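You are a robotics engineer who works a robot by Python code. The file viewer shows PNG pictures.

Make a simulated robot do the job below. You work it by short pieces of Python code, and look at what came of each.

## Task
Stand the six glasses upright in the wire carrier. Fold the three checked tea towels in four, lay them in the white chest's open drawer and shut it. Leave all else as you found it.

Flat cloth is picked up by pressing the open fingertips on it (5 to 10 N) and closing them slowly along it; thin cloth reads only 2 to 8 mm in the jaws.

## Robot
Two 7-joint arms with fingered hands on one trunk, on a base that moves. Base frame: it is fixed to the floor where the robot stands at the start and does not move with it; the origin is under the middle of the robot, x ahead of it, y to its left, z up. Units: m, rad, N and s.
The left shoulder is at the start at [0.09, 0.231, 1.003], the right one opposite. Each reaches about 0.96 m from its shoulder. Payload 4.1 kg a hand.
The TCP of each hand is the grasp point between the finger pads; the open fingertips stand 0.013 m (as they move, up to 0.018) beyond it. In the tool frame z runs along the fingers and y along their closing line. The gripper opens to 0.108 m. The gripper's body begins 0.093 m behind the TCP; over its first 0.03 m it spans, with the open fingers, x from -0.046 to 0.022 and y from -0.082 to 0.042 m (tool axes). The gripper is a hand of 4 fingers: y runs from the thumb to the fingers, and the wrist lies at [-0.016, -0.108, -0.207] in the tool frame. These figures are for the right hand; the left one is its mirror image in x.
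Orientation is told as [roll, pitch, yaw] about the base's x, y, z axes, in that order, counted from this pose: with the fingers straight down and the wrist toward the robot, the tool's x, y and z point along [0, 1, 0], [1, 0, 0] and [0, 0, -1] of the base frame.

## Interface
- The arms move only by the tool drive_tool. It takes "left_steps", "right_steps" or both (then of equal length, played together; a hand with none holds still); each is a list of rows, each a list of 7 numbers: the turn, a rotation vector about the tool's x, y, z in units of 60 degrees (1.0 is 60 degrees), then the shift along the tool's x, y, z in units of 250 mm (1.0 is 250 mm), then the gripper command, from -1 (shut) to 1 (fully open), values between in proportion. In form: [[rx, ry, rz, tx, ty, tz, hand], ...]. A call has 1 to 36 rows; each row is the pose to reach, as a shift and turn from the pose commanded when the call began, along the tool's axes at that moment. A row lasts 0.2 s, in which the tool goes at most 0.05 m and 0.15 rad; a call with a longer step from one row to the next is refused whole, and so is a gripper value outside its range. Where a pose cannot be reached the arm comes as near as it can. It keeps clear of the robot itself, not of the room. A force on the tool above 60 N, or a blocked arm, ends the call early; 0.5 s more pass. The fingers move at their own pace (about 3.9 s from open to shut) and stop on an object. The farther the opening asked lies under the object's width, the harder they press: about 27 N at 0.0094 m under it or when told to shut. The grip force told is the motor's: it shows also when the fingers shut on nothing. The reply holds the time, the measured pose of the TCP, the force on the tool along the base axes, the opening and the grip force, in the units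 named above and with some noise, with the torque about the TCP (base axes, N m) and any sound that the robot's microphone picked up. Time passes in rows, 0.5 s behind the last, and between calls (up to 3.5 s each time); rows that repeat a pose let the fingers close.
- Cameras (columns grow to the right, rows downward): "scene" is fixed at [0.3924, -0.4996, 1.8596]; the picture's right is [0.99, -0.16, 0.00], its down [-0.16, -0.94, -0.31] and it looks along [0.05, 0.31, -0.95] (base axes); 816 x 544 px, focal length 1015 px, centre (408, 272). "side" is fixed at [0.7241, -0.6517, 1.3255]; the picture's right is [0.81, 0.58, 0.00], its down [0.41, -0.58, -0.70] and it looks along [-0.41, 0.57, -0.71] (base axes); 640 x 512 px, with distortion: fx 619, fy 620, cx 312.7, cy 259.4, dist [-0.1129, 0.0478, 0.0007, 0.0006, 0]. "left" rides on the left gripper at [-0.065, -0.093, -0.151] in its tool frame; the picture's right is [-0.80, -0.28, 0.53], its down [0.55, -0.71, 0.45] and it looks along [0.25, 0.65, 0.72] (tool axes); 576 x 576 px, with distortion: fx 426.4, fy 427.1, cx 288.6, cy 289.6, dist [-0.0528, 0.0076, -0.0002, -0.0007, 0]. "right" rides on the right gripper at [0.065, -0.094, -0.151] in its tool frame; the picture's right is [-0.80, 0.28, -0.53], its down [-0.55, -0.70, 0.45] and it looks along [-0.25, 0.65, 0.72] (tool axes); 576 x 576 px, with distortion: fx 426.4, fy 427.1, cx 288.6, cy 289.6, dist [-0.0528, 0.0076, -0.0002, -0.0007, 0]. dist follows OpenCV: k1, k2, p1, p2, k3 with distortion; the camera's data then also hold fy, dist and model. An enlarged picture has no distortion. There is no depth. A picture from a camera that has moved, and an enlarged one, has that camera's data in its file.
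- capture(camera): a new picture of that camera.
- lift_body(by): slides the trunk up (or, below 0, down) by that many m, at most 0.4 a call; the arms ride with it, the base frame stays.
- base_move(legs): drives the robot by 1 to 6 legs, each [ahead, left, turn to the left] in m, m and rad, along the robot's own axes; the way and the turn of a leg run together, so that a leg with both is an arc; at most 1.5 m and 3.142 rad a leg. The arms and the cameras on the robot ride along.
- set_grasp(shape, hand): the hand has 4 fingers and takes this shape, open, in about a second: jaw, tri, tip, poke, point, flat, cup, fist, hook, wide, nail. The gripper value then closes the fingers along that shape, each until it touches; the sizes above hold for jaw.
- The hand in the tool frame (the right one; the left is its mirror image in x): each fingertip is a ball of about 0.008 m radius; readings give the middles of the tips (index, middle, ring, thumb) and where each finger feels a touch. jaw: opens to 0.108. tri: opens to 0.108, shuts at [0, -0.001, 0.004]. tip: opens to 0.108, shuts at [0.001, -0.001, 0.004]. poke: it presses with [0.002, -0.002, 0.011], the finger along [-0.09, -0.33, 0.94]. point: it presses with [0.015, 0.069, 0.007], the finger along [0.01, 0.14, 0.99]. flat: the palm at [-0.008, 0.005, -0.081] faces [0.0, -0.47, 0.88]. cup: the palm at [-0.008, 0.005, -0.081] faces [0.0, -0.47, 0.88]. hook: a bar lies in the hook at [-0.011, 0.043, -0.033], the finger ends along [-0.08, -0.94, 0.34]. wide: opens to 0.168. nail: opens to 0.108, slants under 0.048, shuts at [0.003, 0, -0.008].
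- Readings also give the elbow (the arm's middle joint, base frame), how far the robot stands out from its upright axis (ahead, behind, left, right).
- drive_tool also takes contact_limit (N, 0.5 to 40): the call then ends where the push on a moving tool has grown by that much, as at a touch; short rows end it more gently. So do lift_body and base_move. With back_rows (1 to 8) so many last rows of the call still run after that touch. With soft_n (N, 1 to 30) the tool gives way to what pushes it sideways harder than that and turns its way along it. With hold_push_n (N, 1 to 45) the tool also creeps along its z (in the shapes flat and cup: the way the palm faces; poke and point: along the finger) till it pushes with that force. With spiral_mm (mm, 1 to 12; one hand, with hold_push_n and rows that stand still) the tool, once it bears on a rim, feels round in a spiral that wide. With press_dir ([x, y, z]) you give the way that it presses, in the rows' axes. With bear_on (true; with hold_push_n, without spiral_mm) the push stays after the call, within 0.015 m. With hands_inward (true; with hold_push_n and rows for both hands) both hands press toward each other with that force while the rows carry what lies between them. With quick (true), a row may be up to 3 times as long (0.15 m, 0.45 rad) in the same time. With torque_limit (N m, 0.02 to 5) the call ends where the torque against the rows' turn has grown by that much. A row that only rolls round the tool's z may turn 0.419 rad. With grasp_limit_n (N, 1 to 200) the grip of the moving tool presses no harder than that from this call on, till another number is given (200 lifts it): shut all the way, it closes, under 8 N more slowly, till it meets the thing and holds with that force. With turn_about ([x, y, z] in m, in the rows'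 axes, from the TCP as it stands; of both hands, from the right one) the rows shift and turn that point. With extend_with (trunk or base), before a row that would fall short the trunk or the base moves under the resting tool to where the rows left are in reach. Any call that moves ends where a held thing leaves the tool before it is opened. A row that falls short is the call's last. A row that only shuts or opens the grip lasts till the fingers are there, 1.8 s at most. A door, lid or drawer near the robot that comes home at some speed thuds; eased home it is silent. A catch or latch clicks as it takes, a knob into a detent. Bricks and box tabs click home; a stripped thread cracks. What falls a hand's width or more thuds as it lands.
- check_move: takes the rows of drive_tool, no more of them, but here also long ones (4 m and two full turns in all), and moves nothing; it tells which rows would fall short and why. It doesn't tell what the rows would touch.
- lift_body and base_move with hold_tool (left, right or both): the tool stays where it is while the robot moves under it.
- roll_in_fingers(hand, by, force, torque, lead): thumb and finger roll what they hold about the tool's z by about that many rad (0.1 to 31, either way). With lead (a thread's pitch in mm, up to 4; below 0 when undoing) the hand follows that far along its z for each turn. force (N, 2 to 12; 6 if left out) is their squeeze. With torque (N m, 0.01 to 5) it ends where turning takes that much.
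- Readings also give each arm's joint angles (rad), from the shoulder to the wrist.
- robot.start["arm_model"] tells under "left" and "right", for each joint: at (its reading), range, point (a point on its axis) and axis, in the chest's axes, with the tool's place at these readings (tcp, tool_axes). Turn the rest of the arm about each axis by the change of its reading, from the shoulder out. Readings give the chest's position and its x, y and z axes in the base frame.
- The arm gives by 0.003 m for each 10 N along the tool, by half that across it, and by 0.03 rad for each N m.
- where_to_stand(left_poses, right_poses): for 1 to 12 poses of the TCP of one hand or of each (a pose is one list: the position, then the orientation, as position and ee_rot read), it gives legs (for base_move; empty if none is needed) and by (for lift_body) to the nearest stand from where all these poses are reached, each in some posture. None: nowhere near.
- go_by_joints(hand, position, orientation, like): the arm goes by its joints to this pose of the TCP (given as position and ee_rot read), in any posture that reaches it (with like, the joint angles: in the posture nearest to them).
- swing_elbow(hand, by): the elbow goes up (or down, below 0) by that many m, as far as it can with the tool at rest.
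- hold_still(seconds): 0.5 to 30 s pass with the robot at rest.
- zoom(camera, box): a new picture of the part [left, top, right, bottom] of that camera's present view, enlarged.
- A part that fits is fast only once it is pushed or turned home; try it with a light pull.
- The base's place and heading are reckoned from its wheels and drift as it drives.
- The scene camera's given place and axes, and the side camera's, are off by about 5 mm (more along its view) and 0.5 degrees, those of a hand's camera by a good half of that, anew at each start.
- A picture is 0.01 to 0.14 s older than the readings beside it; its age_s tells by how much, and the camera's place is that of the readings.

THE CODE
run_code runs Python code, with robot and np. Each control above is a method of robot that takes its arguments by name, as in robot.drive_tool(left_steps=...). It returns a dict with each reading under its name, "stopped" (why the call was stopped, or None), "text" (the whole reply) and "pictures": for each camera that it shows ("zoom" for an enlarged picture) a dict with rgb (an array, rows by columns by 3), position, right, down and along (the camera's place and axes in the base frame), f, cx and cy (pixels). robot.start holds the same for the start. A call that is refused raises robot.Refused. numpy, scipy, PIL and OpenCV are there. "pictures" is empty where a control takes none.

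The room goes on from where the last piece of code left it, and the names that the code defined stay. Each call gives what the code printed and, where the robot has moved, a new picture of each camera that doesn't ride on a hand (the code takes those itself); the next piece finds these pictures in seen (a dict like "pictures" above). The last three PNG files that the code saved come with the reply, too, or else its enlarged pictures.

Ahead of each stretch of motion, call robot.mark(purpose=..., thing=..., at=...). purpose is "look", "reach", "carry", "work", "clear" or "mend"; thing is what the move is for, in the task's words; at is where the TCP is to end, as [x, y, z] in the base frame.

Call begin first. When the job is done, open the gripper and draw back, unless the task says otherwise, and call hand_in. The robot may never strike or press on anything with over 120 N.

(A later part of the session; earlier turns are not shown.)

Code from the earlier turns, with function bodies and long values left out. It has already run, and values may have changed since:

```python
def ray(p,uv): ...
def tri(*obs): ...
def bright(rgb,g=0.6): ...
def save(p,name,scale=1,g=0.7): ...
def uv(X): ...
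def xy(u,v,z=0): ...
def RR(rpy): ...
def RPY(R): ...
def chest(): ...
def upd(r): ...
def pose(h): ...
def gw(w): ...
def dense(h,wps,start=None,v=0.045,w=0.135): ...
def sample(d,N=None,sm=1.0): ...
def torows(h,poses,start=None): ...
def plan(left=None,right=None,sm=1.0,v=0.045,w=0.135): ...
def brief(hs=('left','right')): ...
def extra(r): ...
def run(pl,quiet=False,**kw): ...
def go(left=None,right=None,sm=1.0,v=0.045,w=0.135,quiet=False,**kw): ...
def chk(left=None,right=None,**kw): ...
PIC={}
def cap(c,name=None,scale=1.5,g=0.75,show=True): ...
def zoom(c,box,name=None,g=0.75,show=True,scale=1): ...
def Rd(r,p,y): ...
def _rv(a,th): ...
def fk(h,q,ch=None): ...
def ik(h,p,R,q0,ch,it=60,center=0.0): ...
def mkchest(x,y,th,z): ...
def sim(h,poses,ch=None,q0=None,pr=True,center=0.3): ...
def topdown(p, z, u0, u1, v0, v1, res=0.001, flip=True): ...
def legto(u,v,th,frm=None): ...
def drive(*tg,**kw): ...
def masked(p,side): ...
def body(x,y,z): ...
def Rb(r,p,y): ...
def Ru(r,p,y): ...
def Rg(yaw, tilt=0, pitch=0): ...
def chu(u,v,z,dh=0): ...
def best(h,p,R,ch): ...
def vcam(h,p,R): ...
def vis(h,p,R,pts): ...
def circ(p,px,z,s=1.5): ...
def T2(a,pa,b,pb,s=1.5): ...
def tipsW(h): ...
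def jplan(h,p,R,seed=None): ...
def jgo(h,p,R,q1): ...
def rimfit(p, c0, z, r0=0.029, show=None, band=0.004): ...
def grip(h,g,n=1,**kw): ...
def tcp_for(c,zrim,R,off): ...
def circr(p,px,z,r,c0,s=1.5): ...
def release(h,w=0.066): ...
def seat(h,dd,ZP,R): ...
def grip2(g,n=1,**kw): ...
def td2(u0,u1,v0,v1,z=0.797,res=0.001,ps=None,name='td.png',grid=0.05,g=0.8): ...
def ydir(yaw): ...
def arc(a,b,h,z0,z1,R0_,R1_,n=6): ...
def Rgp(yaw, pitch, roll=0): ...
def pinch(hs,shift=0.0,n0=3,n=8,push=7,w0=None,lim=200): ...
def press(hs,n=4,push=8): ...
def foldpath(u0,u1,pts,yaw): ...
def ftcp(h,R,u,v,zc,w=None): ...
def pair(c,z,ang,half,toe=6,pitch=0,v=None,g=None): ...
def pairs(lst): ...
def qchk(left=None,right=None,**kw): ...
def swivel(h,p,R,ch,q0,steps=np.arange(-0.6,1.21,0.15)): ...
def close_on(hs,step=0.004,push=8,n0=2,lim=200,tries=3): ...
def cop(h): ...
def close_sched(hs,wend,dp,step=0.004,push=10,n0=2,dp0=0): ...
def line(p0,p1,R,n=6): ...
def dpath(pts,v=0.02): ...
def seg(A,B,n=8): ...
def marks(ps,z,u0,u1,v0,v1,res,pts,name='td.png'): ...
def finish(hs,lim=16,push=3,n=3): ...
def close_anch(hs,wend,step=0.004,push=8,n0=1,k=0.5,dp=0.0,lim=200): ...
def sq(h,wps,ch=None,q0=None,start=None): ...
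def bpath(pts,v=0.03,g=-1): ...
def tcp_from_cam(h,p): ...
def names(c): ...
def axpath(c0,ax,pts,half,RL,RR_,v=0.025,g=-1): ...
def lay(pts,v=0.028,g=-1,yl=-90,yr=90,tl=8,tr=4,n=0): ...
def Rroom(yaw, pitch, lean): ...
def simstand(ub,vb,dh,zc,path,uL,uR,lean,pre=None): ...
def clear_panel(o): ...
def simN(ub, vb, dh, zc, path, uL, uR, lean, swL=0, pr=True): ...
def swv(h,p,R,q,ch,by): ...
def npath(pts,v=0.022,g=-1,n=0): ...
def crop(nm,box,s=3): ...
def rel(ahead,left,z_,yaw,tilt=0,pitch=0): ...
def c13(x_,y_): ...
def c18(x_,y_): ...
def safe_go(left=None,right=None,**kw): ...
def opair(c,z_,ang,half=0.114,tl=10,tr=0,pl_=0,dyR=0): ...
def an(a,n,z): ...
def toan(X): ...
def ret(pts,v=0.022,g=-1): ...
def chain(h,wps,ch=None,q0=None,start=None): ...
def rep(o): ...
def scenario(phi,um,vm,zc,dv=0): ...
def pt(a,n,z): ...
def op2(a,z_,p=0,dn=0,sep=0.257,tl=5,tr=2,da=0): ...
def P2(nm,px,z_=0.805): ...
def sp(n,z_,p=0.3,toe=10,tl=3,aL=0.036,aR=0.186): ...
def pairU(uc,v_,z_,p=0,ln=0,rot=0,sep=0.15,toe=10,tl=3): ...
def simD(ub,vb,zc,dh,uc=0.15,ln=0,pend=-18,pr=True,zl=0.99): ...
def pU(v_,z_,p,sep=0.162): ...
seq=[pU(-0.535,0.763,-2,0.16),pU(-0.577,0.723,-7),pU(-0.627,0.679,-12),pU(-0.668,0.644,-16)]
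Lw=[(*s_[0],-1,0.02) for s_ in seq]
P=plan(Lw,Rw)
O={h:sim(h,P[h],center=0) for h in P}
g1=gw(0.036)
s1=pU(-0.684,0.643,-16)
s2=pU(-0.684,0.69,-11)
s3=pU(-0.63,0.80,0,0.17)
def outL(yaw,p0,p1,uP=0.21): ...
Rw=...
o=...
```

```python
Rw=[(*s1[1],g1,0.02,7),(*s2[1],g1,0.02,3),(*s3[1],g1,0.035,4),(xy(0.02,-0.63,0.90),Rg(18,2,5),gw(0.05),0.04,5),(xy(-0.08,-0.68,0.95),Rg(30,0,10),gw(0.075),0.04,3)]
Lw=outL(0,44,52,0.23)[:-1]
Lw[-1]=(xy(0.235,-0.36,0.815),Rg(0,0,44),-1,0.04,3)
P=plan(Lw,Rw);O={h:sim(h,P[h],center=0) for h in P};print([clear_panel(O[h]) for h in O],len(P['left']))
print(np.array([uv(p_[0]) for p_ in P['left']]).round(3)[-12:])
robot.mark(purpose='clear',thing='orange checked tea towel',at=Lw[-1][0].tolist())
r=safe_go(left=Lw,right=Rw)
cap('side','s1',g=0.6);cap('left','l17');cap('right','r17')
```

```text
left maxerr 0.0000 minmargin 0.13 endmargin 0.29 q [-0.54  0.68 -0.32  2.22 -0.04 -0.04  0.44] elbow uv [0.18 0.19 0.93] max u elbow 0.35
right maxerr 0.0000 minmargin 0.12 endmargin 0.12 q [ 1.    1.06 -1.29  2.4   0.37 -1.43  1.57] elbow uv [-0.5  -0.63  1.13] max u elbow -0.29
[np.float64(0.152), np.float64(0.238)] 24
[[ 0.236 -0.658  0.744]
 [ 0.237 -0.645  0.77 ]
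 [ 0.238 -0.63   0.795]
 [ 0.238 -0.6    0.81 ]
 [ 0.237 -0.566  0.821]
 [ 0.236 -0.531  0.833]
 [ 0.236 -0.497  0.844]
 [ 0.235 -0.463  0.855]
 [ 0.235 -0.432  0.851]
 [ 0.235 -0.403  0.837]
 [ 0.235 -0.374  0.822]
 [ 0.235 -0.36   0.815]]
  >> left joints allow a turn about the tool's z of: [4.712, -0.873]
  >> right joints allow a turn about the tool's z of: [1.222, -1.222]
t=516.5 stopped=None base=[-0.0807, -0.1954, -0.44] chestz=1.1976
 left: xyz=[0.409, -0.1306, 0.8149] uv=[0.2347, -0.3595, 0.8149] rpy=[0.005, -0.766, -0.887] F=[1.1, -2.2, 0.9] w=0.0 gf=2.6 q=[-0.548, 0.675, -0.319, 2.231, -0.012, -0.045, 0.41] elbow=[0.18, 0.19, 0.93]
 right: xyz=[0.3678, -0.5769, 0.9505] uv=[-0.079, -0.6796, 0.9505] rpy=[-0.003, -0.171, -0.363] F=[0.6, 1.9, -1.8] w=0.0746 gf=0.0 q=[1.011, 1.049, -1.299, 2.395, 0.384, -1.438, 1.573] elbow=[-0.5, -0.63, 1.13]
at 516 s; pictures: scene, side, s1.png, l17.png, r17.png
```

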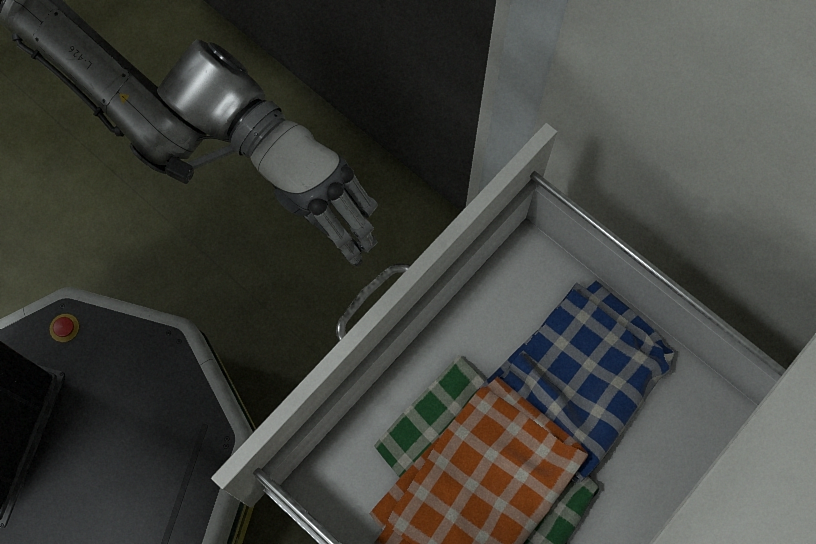

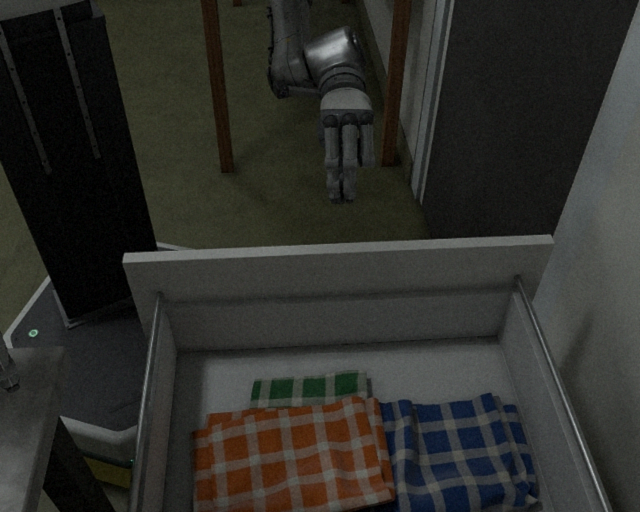

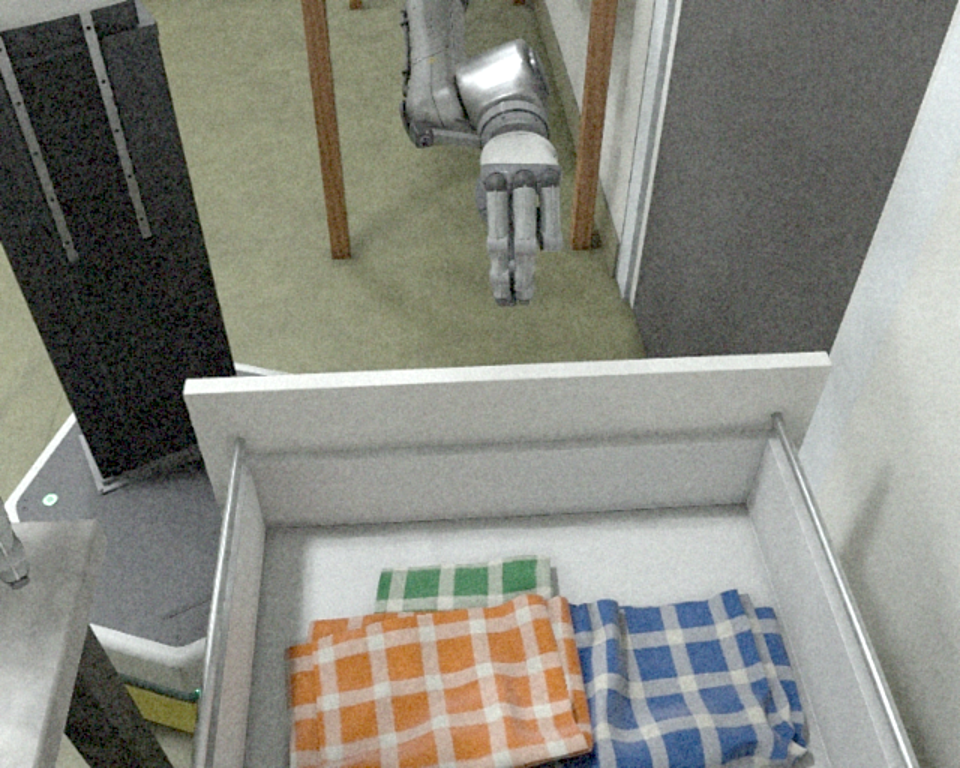

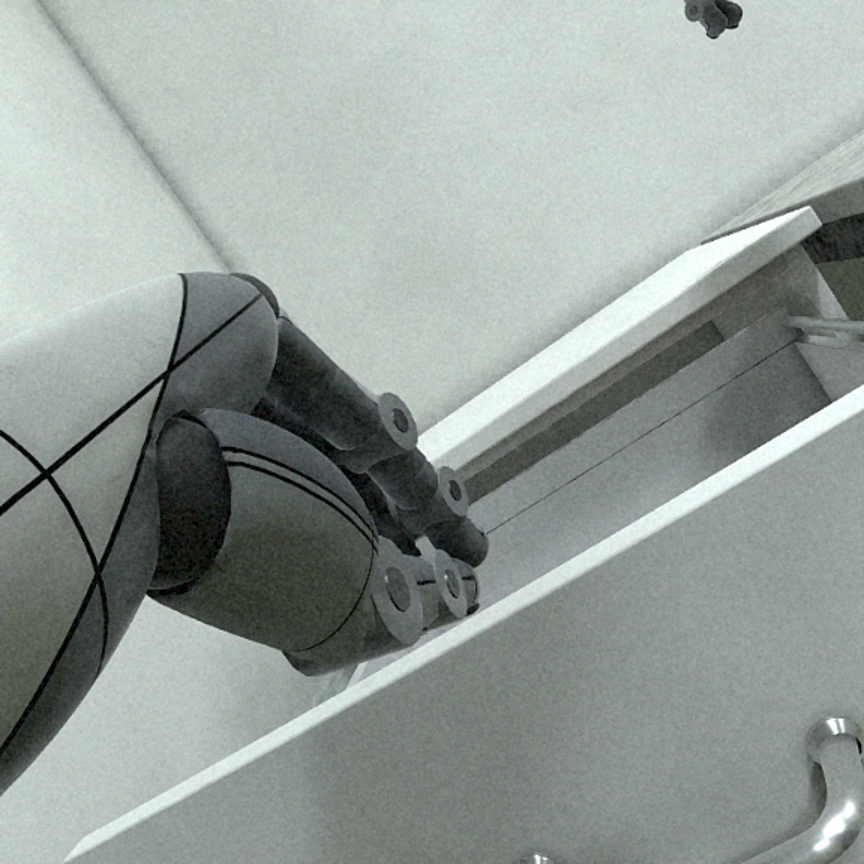

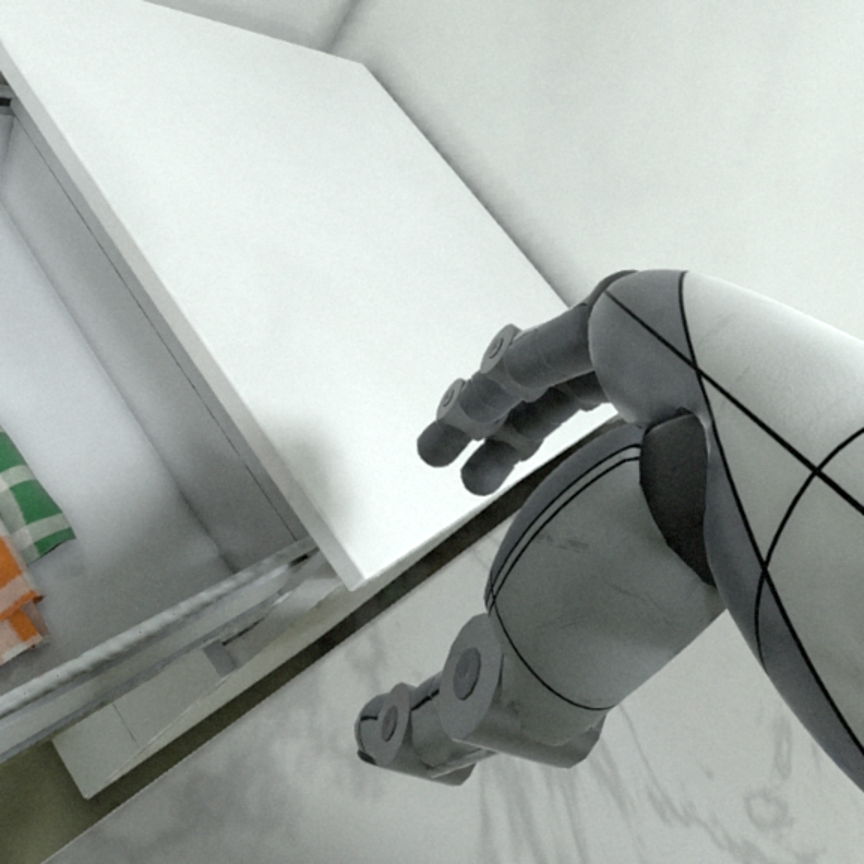

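```python
zoom('scene',(340,250,720,544),'za',g=0.6,scale=1.3)
X,e=tri((PIC['l17'],np.array([811,207])/1.5),(PIC['r17'],np.array([363,581])/1.5));print('chest top corner',uv(X).round(3),e)
sc=seen['scene'];sd=seen['side']
X,e=tri((sc,np.array([212,478])),(sd,np.array([125,253])));print('panel outer corner R',uv(X).round(3),e)
X,e=tri((sc,np.array([546,124])),(sd,np.array([551,235])),(PIC['l17'],np.array([66,862])/1.5));print('panel outer corner L',uv(X).round(3),e)
for px in [(835,735),(540,862)]:
    o=np.array(PIC['l17']['position']);d=ray(PIC['l17'],np.array(px)/1.5)[0];t=(-0.405-uv(o)[1])/uv(d)[1];print('handle foot',uv(o+t*d).round(3))
print(uv(tipsW('left')).round(4))
```

```text
chest top corner [-0.061 -0.792  0.792] [0.002, 0.002]
panel outer corner R [-0.053 -0.395  0.774] [0.0015, 0.0015]
panel outer corner L [ 0.499 -0.402  0.778] [0.003, 0.0007, 0.0029]
handle foot [ 0.169 -0.405  0.674]
handle foot [ 0.293 -0.405  0.677]
[[ 0.226  -0.3664  0.8159]
 [ 0.2449 -0.3636  0.8158]
 [ 0.2613 -0.3074  0.8565]
 [ 0.233  -0.3572  0.8089]]
at 516 s; pictures: za.png
```

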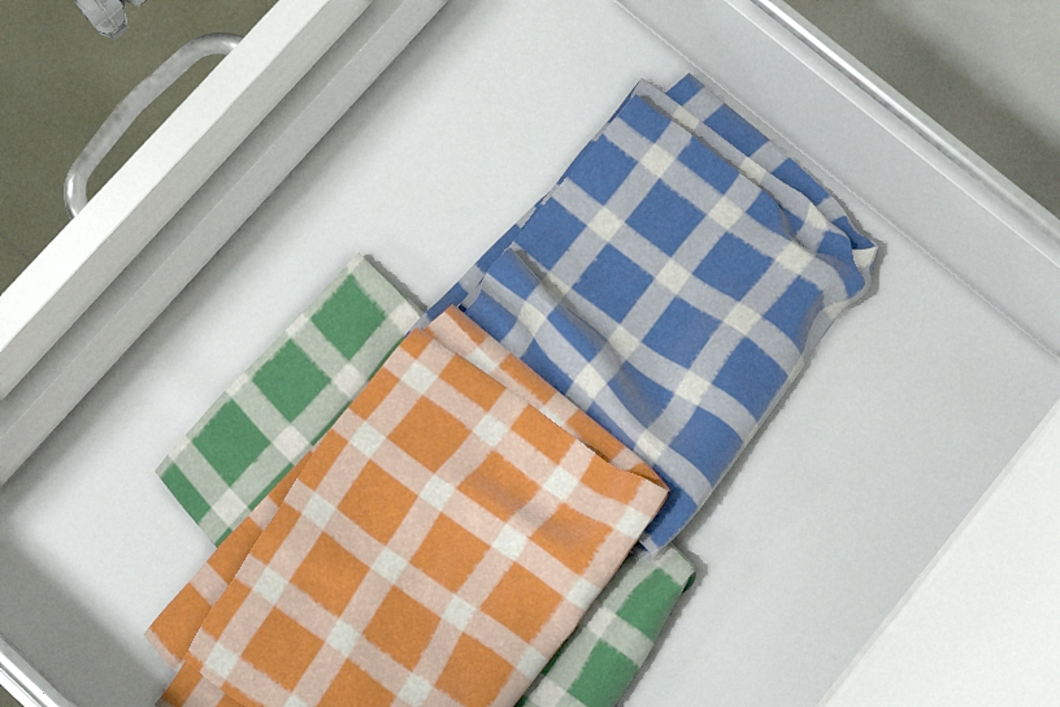

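```python
Lw=[(xy(0.232,-0.368,0.75),Rg(0,0,46),-1,0.03),(xy(0.23,-0.378,0.738),Rg(0,0,47),-1,0.012),(xy(0.23,-0.41,0.738),Rg(0,0,48),-1,0.008),(xy(0.23,-0.44,0.738),Rg(0,0,48),-1,0.014),(xy(0.23,-0.70,0.738),Rg(0,0,54),-1,0.02),(xy(0.23,-0.725,0.738),Rg(0,0,55),-1,0.01)]
P=plan(Lw,None);O={h:sim(h,P[h],center=0) for h in P};print(len(P['left']))
robot.mark(purpose='work',thing="white chest's drawer",at=Lw[-1][0].tolist())
r=safe_go(left=Lw)
print(r['text'][:600] if r else None)
cap('left','l18');cap('right','r18')
```

```text
left maxerr 0.0000 minmargin 0.33 endmargin 0.56 q [ 0.31  0.16 -0.42  1.18  0.09  0.22  0.19] elbow uv [ 0.16 -0.17  0.84] max u elbow 0.18
27
  >> left joints allow a turn about the tool's z of: [5.236, -0.349]
t=522.4 stopped=None base=[-0.0806, -0.1954, -0.44] chestz=1.1976
 left: xyz=[0.6351, -0.4178, 0.7382] uv=[0.2288, -0.725, 0.7382] rpy=[-0.007, -0.958, -0.888] F=[0.5, 1.2, 0.6] w=0.0 gf=2.9 q=[0.302, 0.175, -0.426, 1.199, 0.091, 0.211, 0.197] elbow=[0.16, -0.17, 0.84]
time_s: 522.4
left_position: [0.6351, -0.4178, 0.7382]
left_ee_rot: [-0.007, -0.958, -0.888]
left_ft_force: [0.5, 1.2, 0.6]
left_moment: [0.11, 0.27, -0.3]
left_width: 0.0
left_grip_force: 2.9
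left_shape: tri
left_fingertips: [[-0.0091, 0.0041, 0.0044], [0.0097, 0.0017, 0.0029], [0.0265, -0.0067, -0.0672], [-0.0009, -0.0054, 0.0018]]
left_joint angles: [0.302, 0.175, -0.426, 1.199, 0.091, 0.211, 0.197]
left_elbow: [0.234, -0.031, 0.844]
right_position: [0.3669, -0.5772, 0.9501]
right_ee_rot: [-0.003, -0.171, -0.363]
right_ft_force: [-0.2, -0.3, 2.2]
right_moment: [0.12, 0.22, 0.11]
right_width
at 522 s; pictures: scene, side, l18.png, r18.png
```

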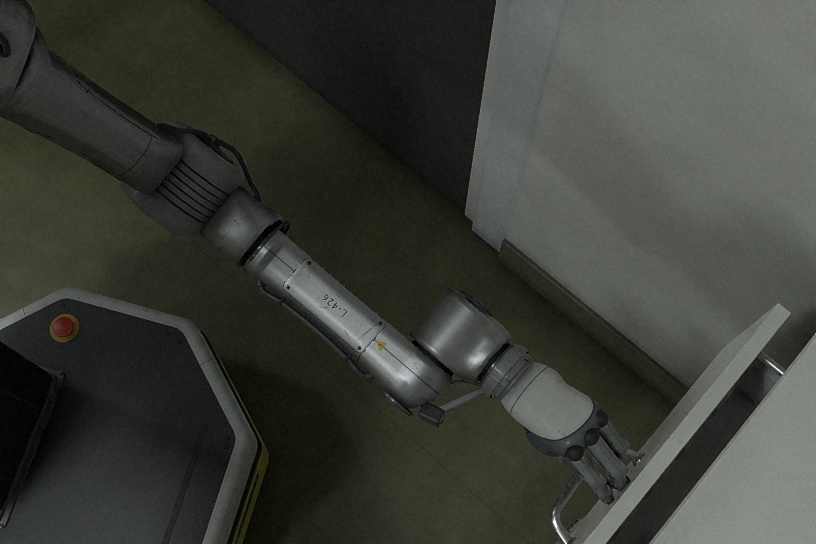

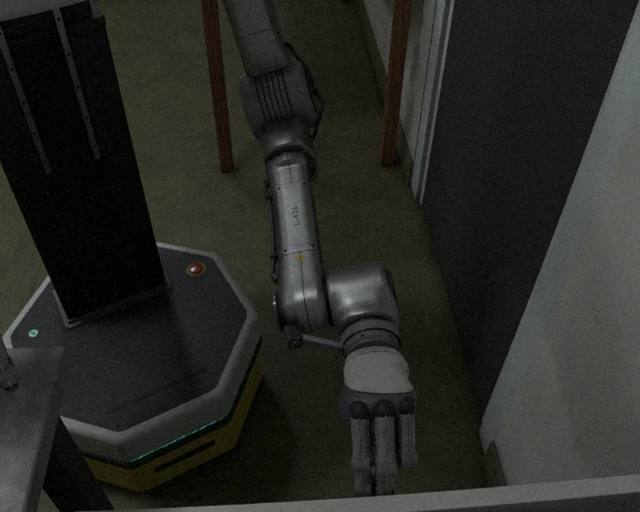

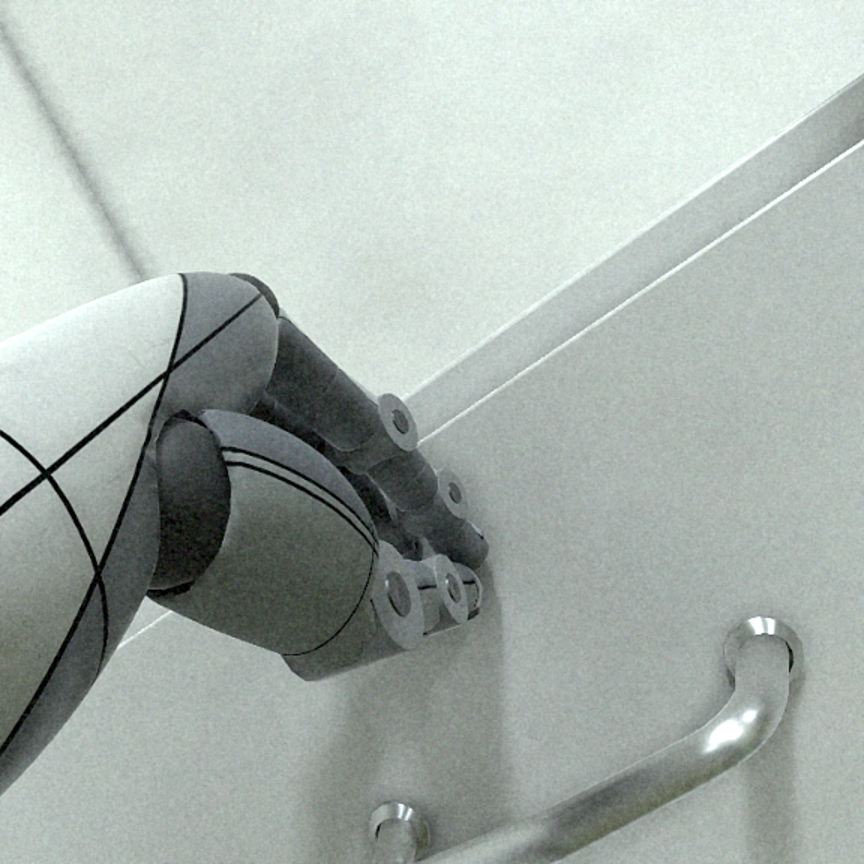

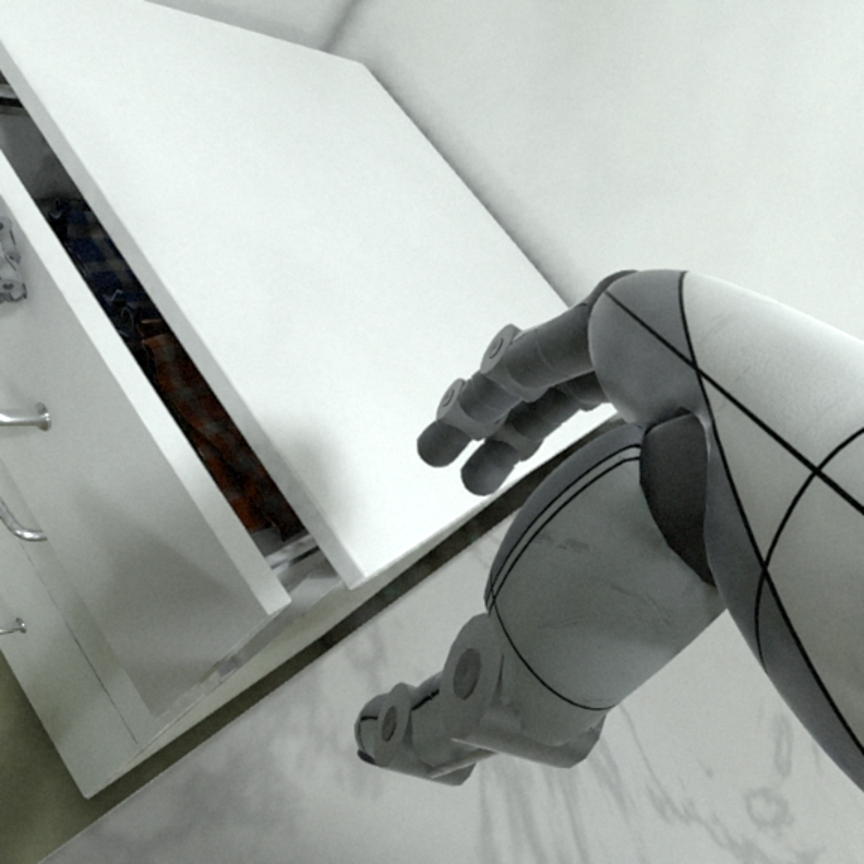

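```python
Lw=[(xy(0.23,-0.755,0.736),Rg(0,0,60),-1,0.005),(xy(0.23,-0.797,0.736),Rg(0,0,60),-1,0.004)]
P=plan(Lw,None);O={h:sim(h,P[h],center=0) for h in P};print(len(P['left']))
robot.mark(purpose='work',thing="white chest's drawer",at=xy(0.23,-0.78,0.736).tolist())
r=safe_go(left=Lw,contact_limit=10)
print([l for l in r['text'].split('\n') if 'sound' in l.lower() or 'heard' in l.lower() or 'stop' in l.lower() or 'click' in l.lower()] if r else None)
cap('left','l19');cap('right','r19')
```

```text
left maxerr 0.0000 minmargin 0.48 endmargin 0.48 q [ 0.55  0.08 -0.43  0.74  0.2   0.49  0.12] elbow uv [ 0.15 -0.27  0.88] max u elbow 0.16
18
  >> left_touch: [[-0.0042, 0.0032, 0.0078], [0.0089, 0.0366, -0.0199], -, -]
  >> left joints allow a turn about the tool's z of: [5.236, -0.524]
  >> heard: click
  >> stopped in row 17 (left hand): the force on the tool changed by as much as was asked; the commanded pose now lies on the row's line, as far along as the tool got
t=526.4 stopped=stopped in row 17 (left hand): the force on the tool changed by as much as was asked; the commanded pose now lies on the row's line, as far along as the tool got base=[-0.0806, -0.1954, -0.44] chestz=1.1976
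 left: xyz=[0.6759, -0.4652, 0.7356] uv=[0.2305, -0.7875, 0.7356] rpy=[0.004, -1.051, -0.887] F=[-2.0, 1.6, 0.1] w=0.0 gf=2.7 q=[0.503, 0.087, -0.419, 0.82, 0.178, 0.466, 0.124] elbow=[0.15, -0.25, 0.88]
['heard: click', "stopped in row 17 (left hand): the force on the tool changed by as much as was asked; the commanded pose now lies on the row's line, as far along as the tool got"]
at 526 s; pictures: scene, side, l19.png, r19.png
```

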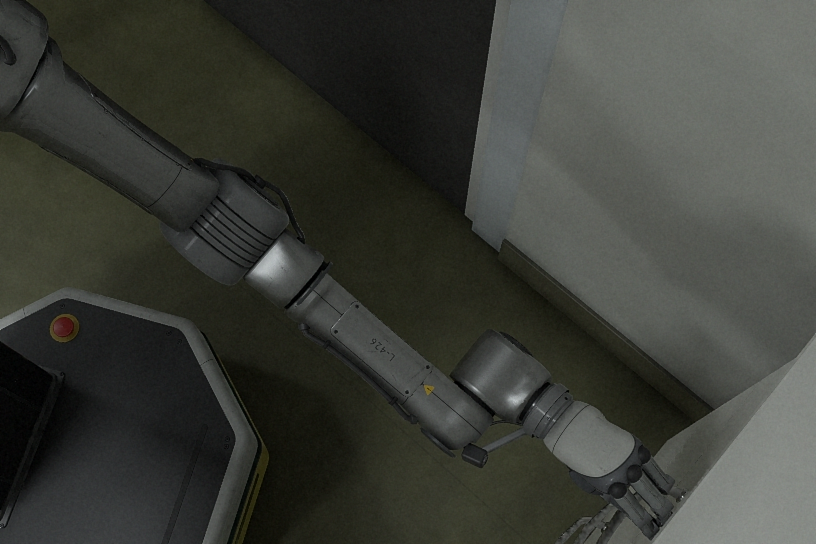

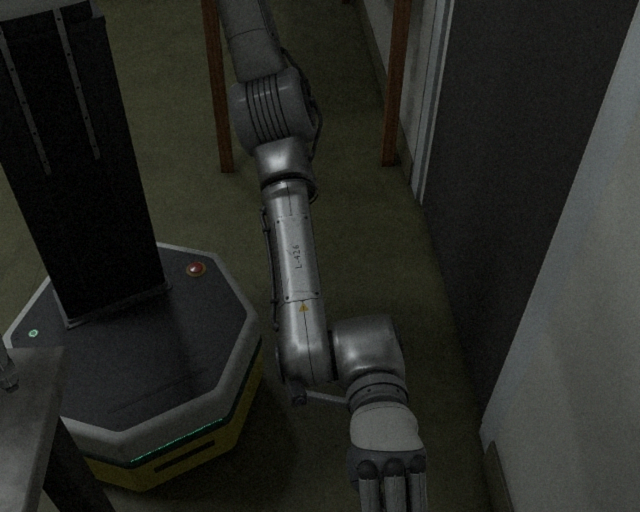

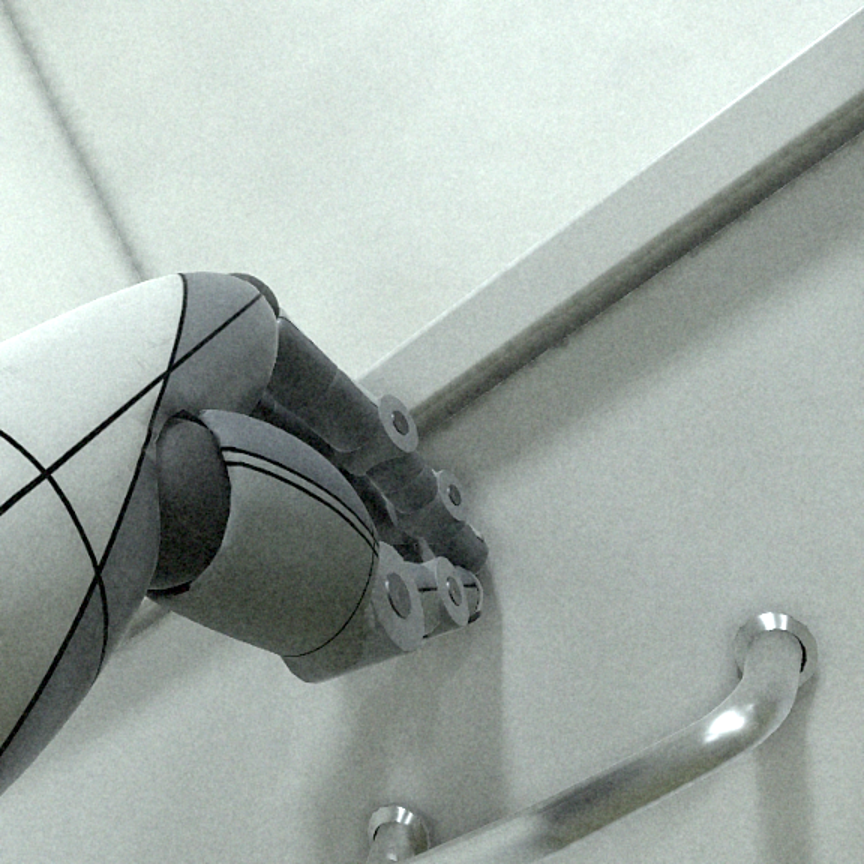

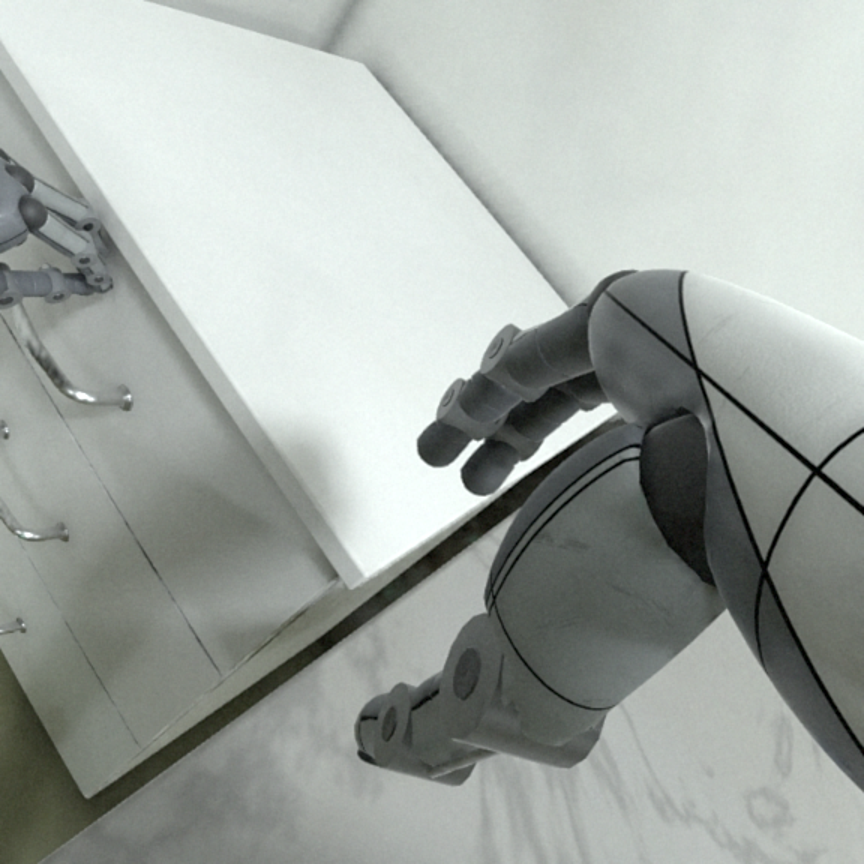

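```python
zoom('right',(60,340,260,540),'za',scale=1.5,g=0.9)
p=PIC['r19']
def onv(p,px,v_):
    o=np.array(p['position']);d=ray(p,np.array(px,float))[0];t=(v_-uv(o)[1])/uv(d)[1];return uv(o+t*d)
def onu(p,px,u_):
    o=np.array(p['position']);d=ray(p,np.array(px,float))[0];t=(u_-uv(o)[0])/uv(d)[0];return uv(o+t*d)
for px in [(125,398),(63,532),(22,627)]: print(onu(p,np.array(px)/1.5,0.169).round(4))
```

```text
[ 0.169  -0.8085  0.6598]
[ 0.169  -0.8085  0.4313]
[ 0.169  -0.8117  0.1665]
at 526 s; pictures: za.png
```

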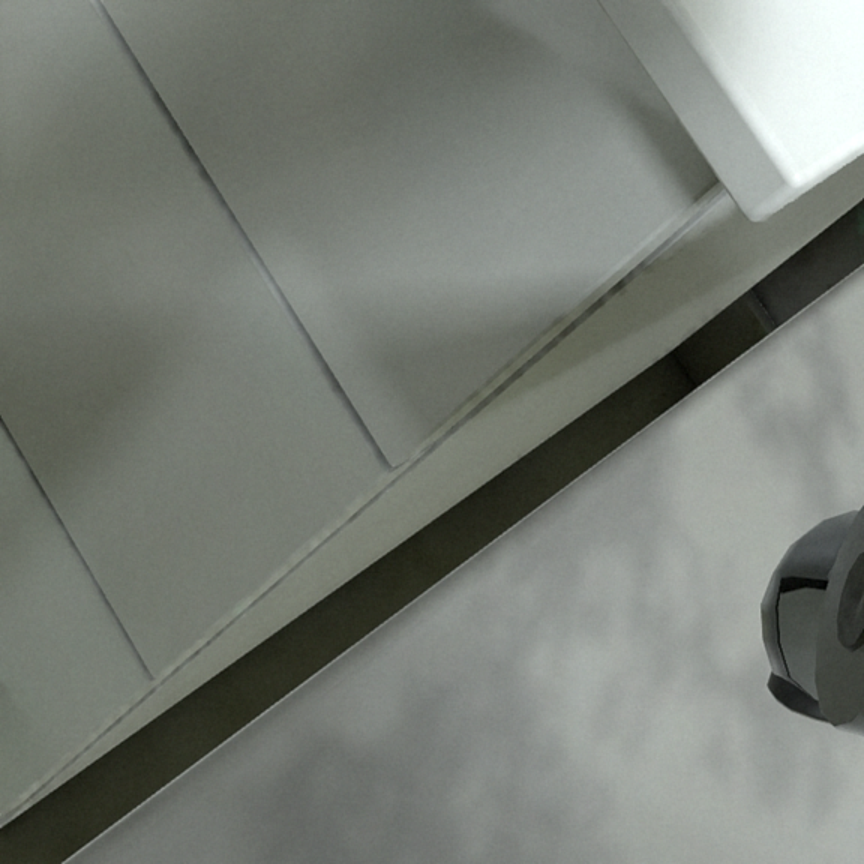

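```python
Lw=[(xy(0.23,-0.73,0.745),Rg(0,0,58),-1,0.03),(xy(0.23,-0.62,0.80),Rg(0,0,48),0.2,0.03),(xy(0.23,-0.53,0.87),Rg(0,0,36),1,0.02,8)]
Rw=[(None,None,1,0.03,10)]
P=plan(Lw,Rw);O={h:sim(h,P[h],center=0) for h in P}
robot.mark(purpose='clear',thing="white chest's drawer",at=Lw[-1][0].tolist())
r=safe_go(left=Lw,right=Rw)
cap('left','l20');cap('right','r20')
for px in [(125,398),(63,532),(22,627)]: print(onu(PIC['r20'],np.array(px)/1.5,0.169).round(4))
```

```text
left maxerr 0.0000 minmargin 0.30 endmargin 0.30 q [ 0.01  0.63 -0.47  2.21  0.1  -0.64  0.48] elbow uv [0.27 0.   0.88] max u elbow 0.27
right maxerr 0.0000 minmargin 0.12 endmargin 0.12 q [ 1.01  1.05 -1.3   2.39  0.38 -1.43  1.57] elbow uv [-0.5  -0.63  1.13] max u elbow -0.50
  >> left joints allow a turn about the tool's z of: [5.236, -1.047]
  >> right joints allow a turn about the tool's z of: [1.222, -1.222]
t=530.8 stopped=None base=[-0.0806, -0.1954, -0.44] chestz=1.1976
 left: xyz=[0.5139, -0.2661, 0.8708] uv=[0.2306, -0.5308, 0.8708] rpy=[-0.002, -0.633, -0.883] F=[0.9, -1.5, -1.6] w=0.1058 gf=0.1 q=[0.005, 0.625, -0.464, 2.215, 0.105, -0.641, 0.476] elbow=[0.26, 0.01, 0.88]
 right: xyz=[0.3684, -0.5763, 0.9502] uv=[-0.0781, -0.6795, 0.9502] rpy=[-0.003, -0.171, -0.363] F=[-0.4, 0.6, -0.6] w=0.1051 gf=0.0 q=[1.011, 1.047, -1.299, 2.398, 0.384, -1.443, 1.573] elbow=[-0.5, -0.63, 1.13]
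[ 0.169 -0.807  0.662]
[ 0.169  -0.8073  0.4341]
[ 0.169  -0.8108  0.1694]
at 531 s; pictures: scene, side, l20.png, r20.png
```

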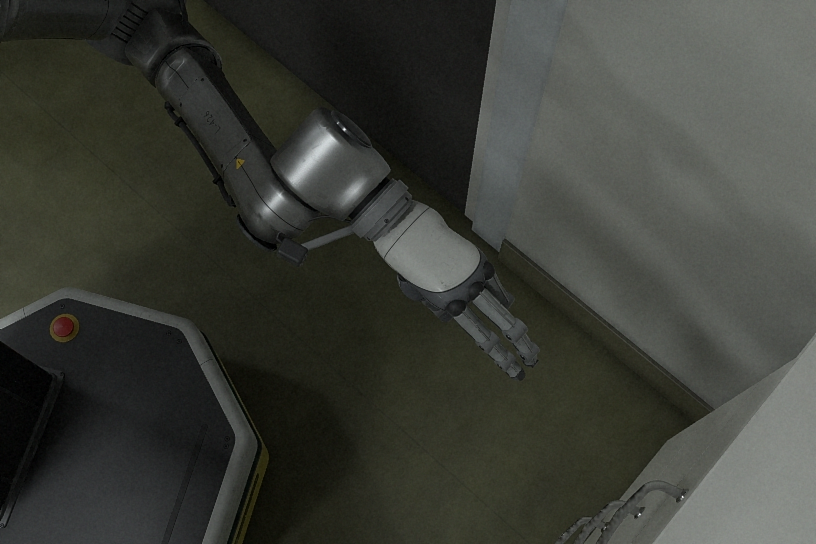

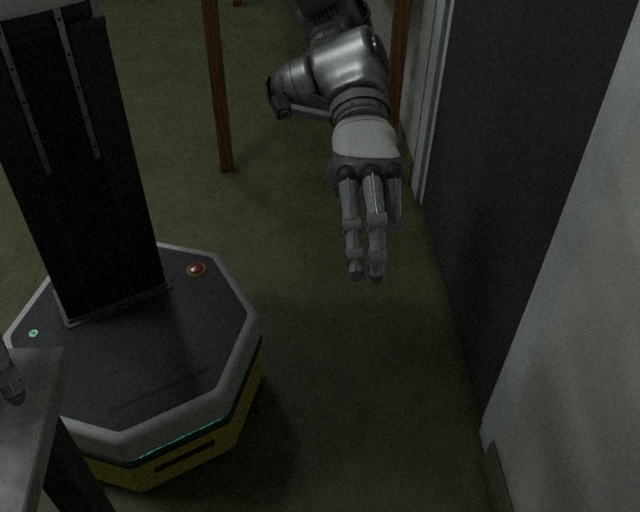

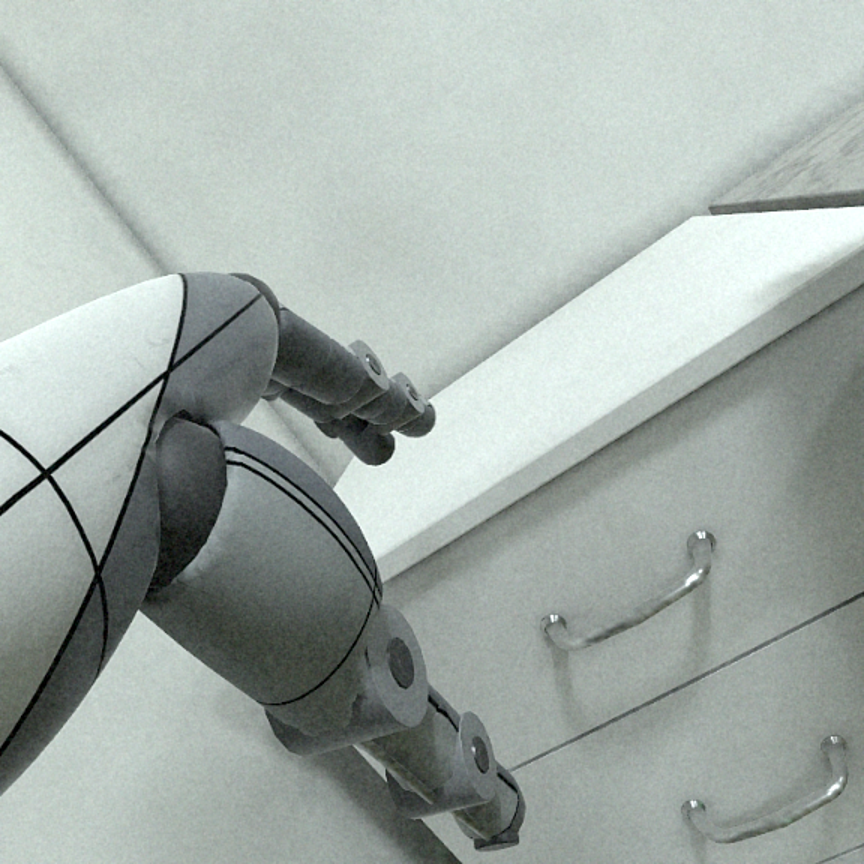

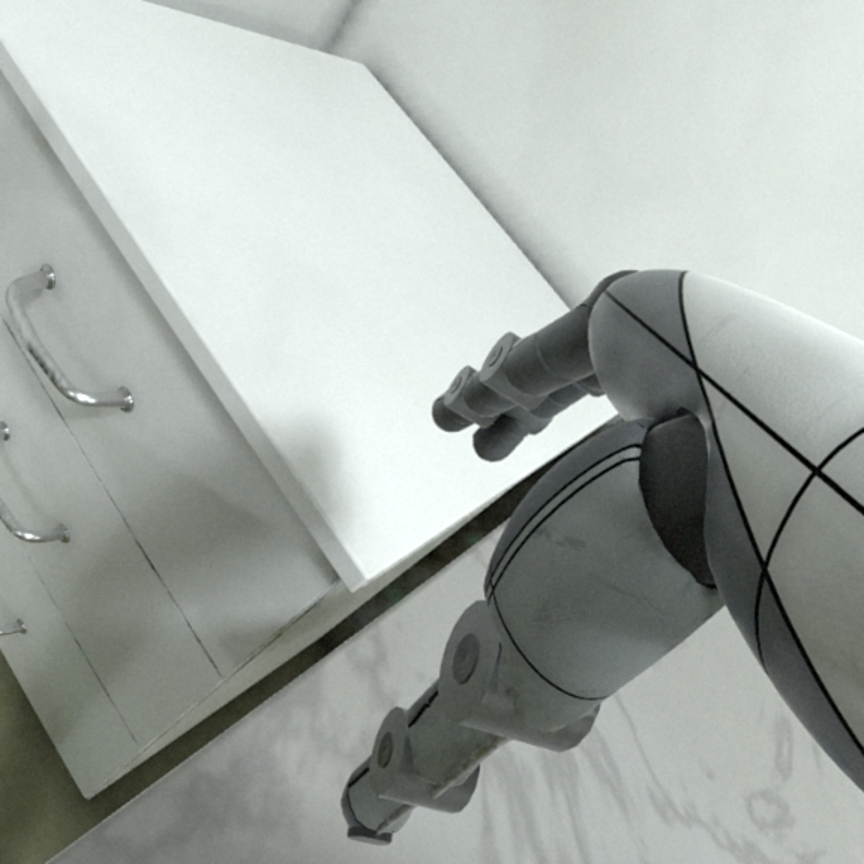

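Request:
hand_in()

```text
Handed in.
```

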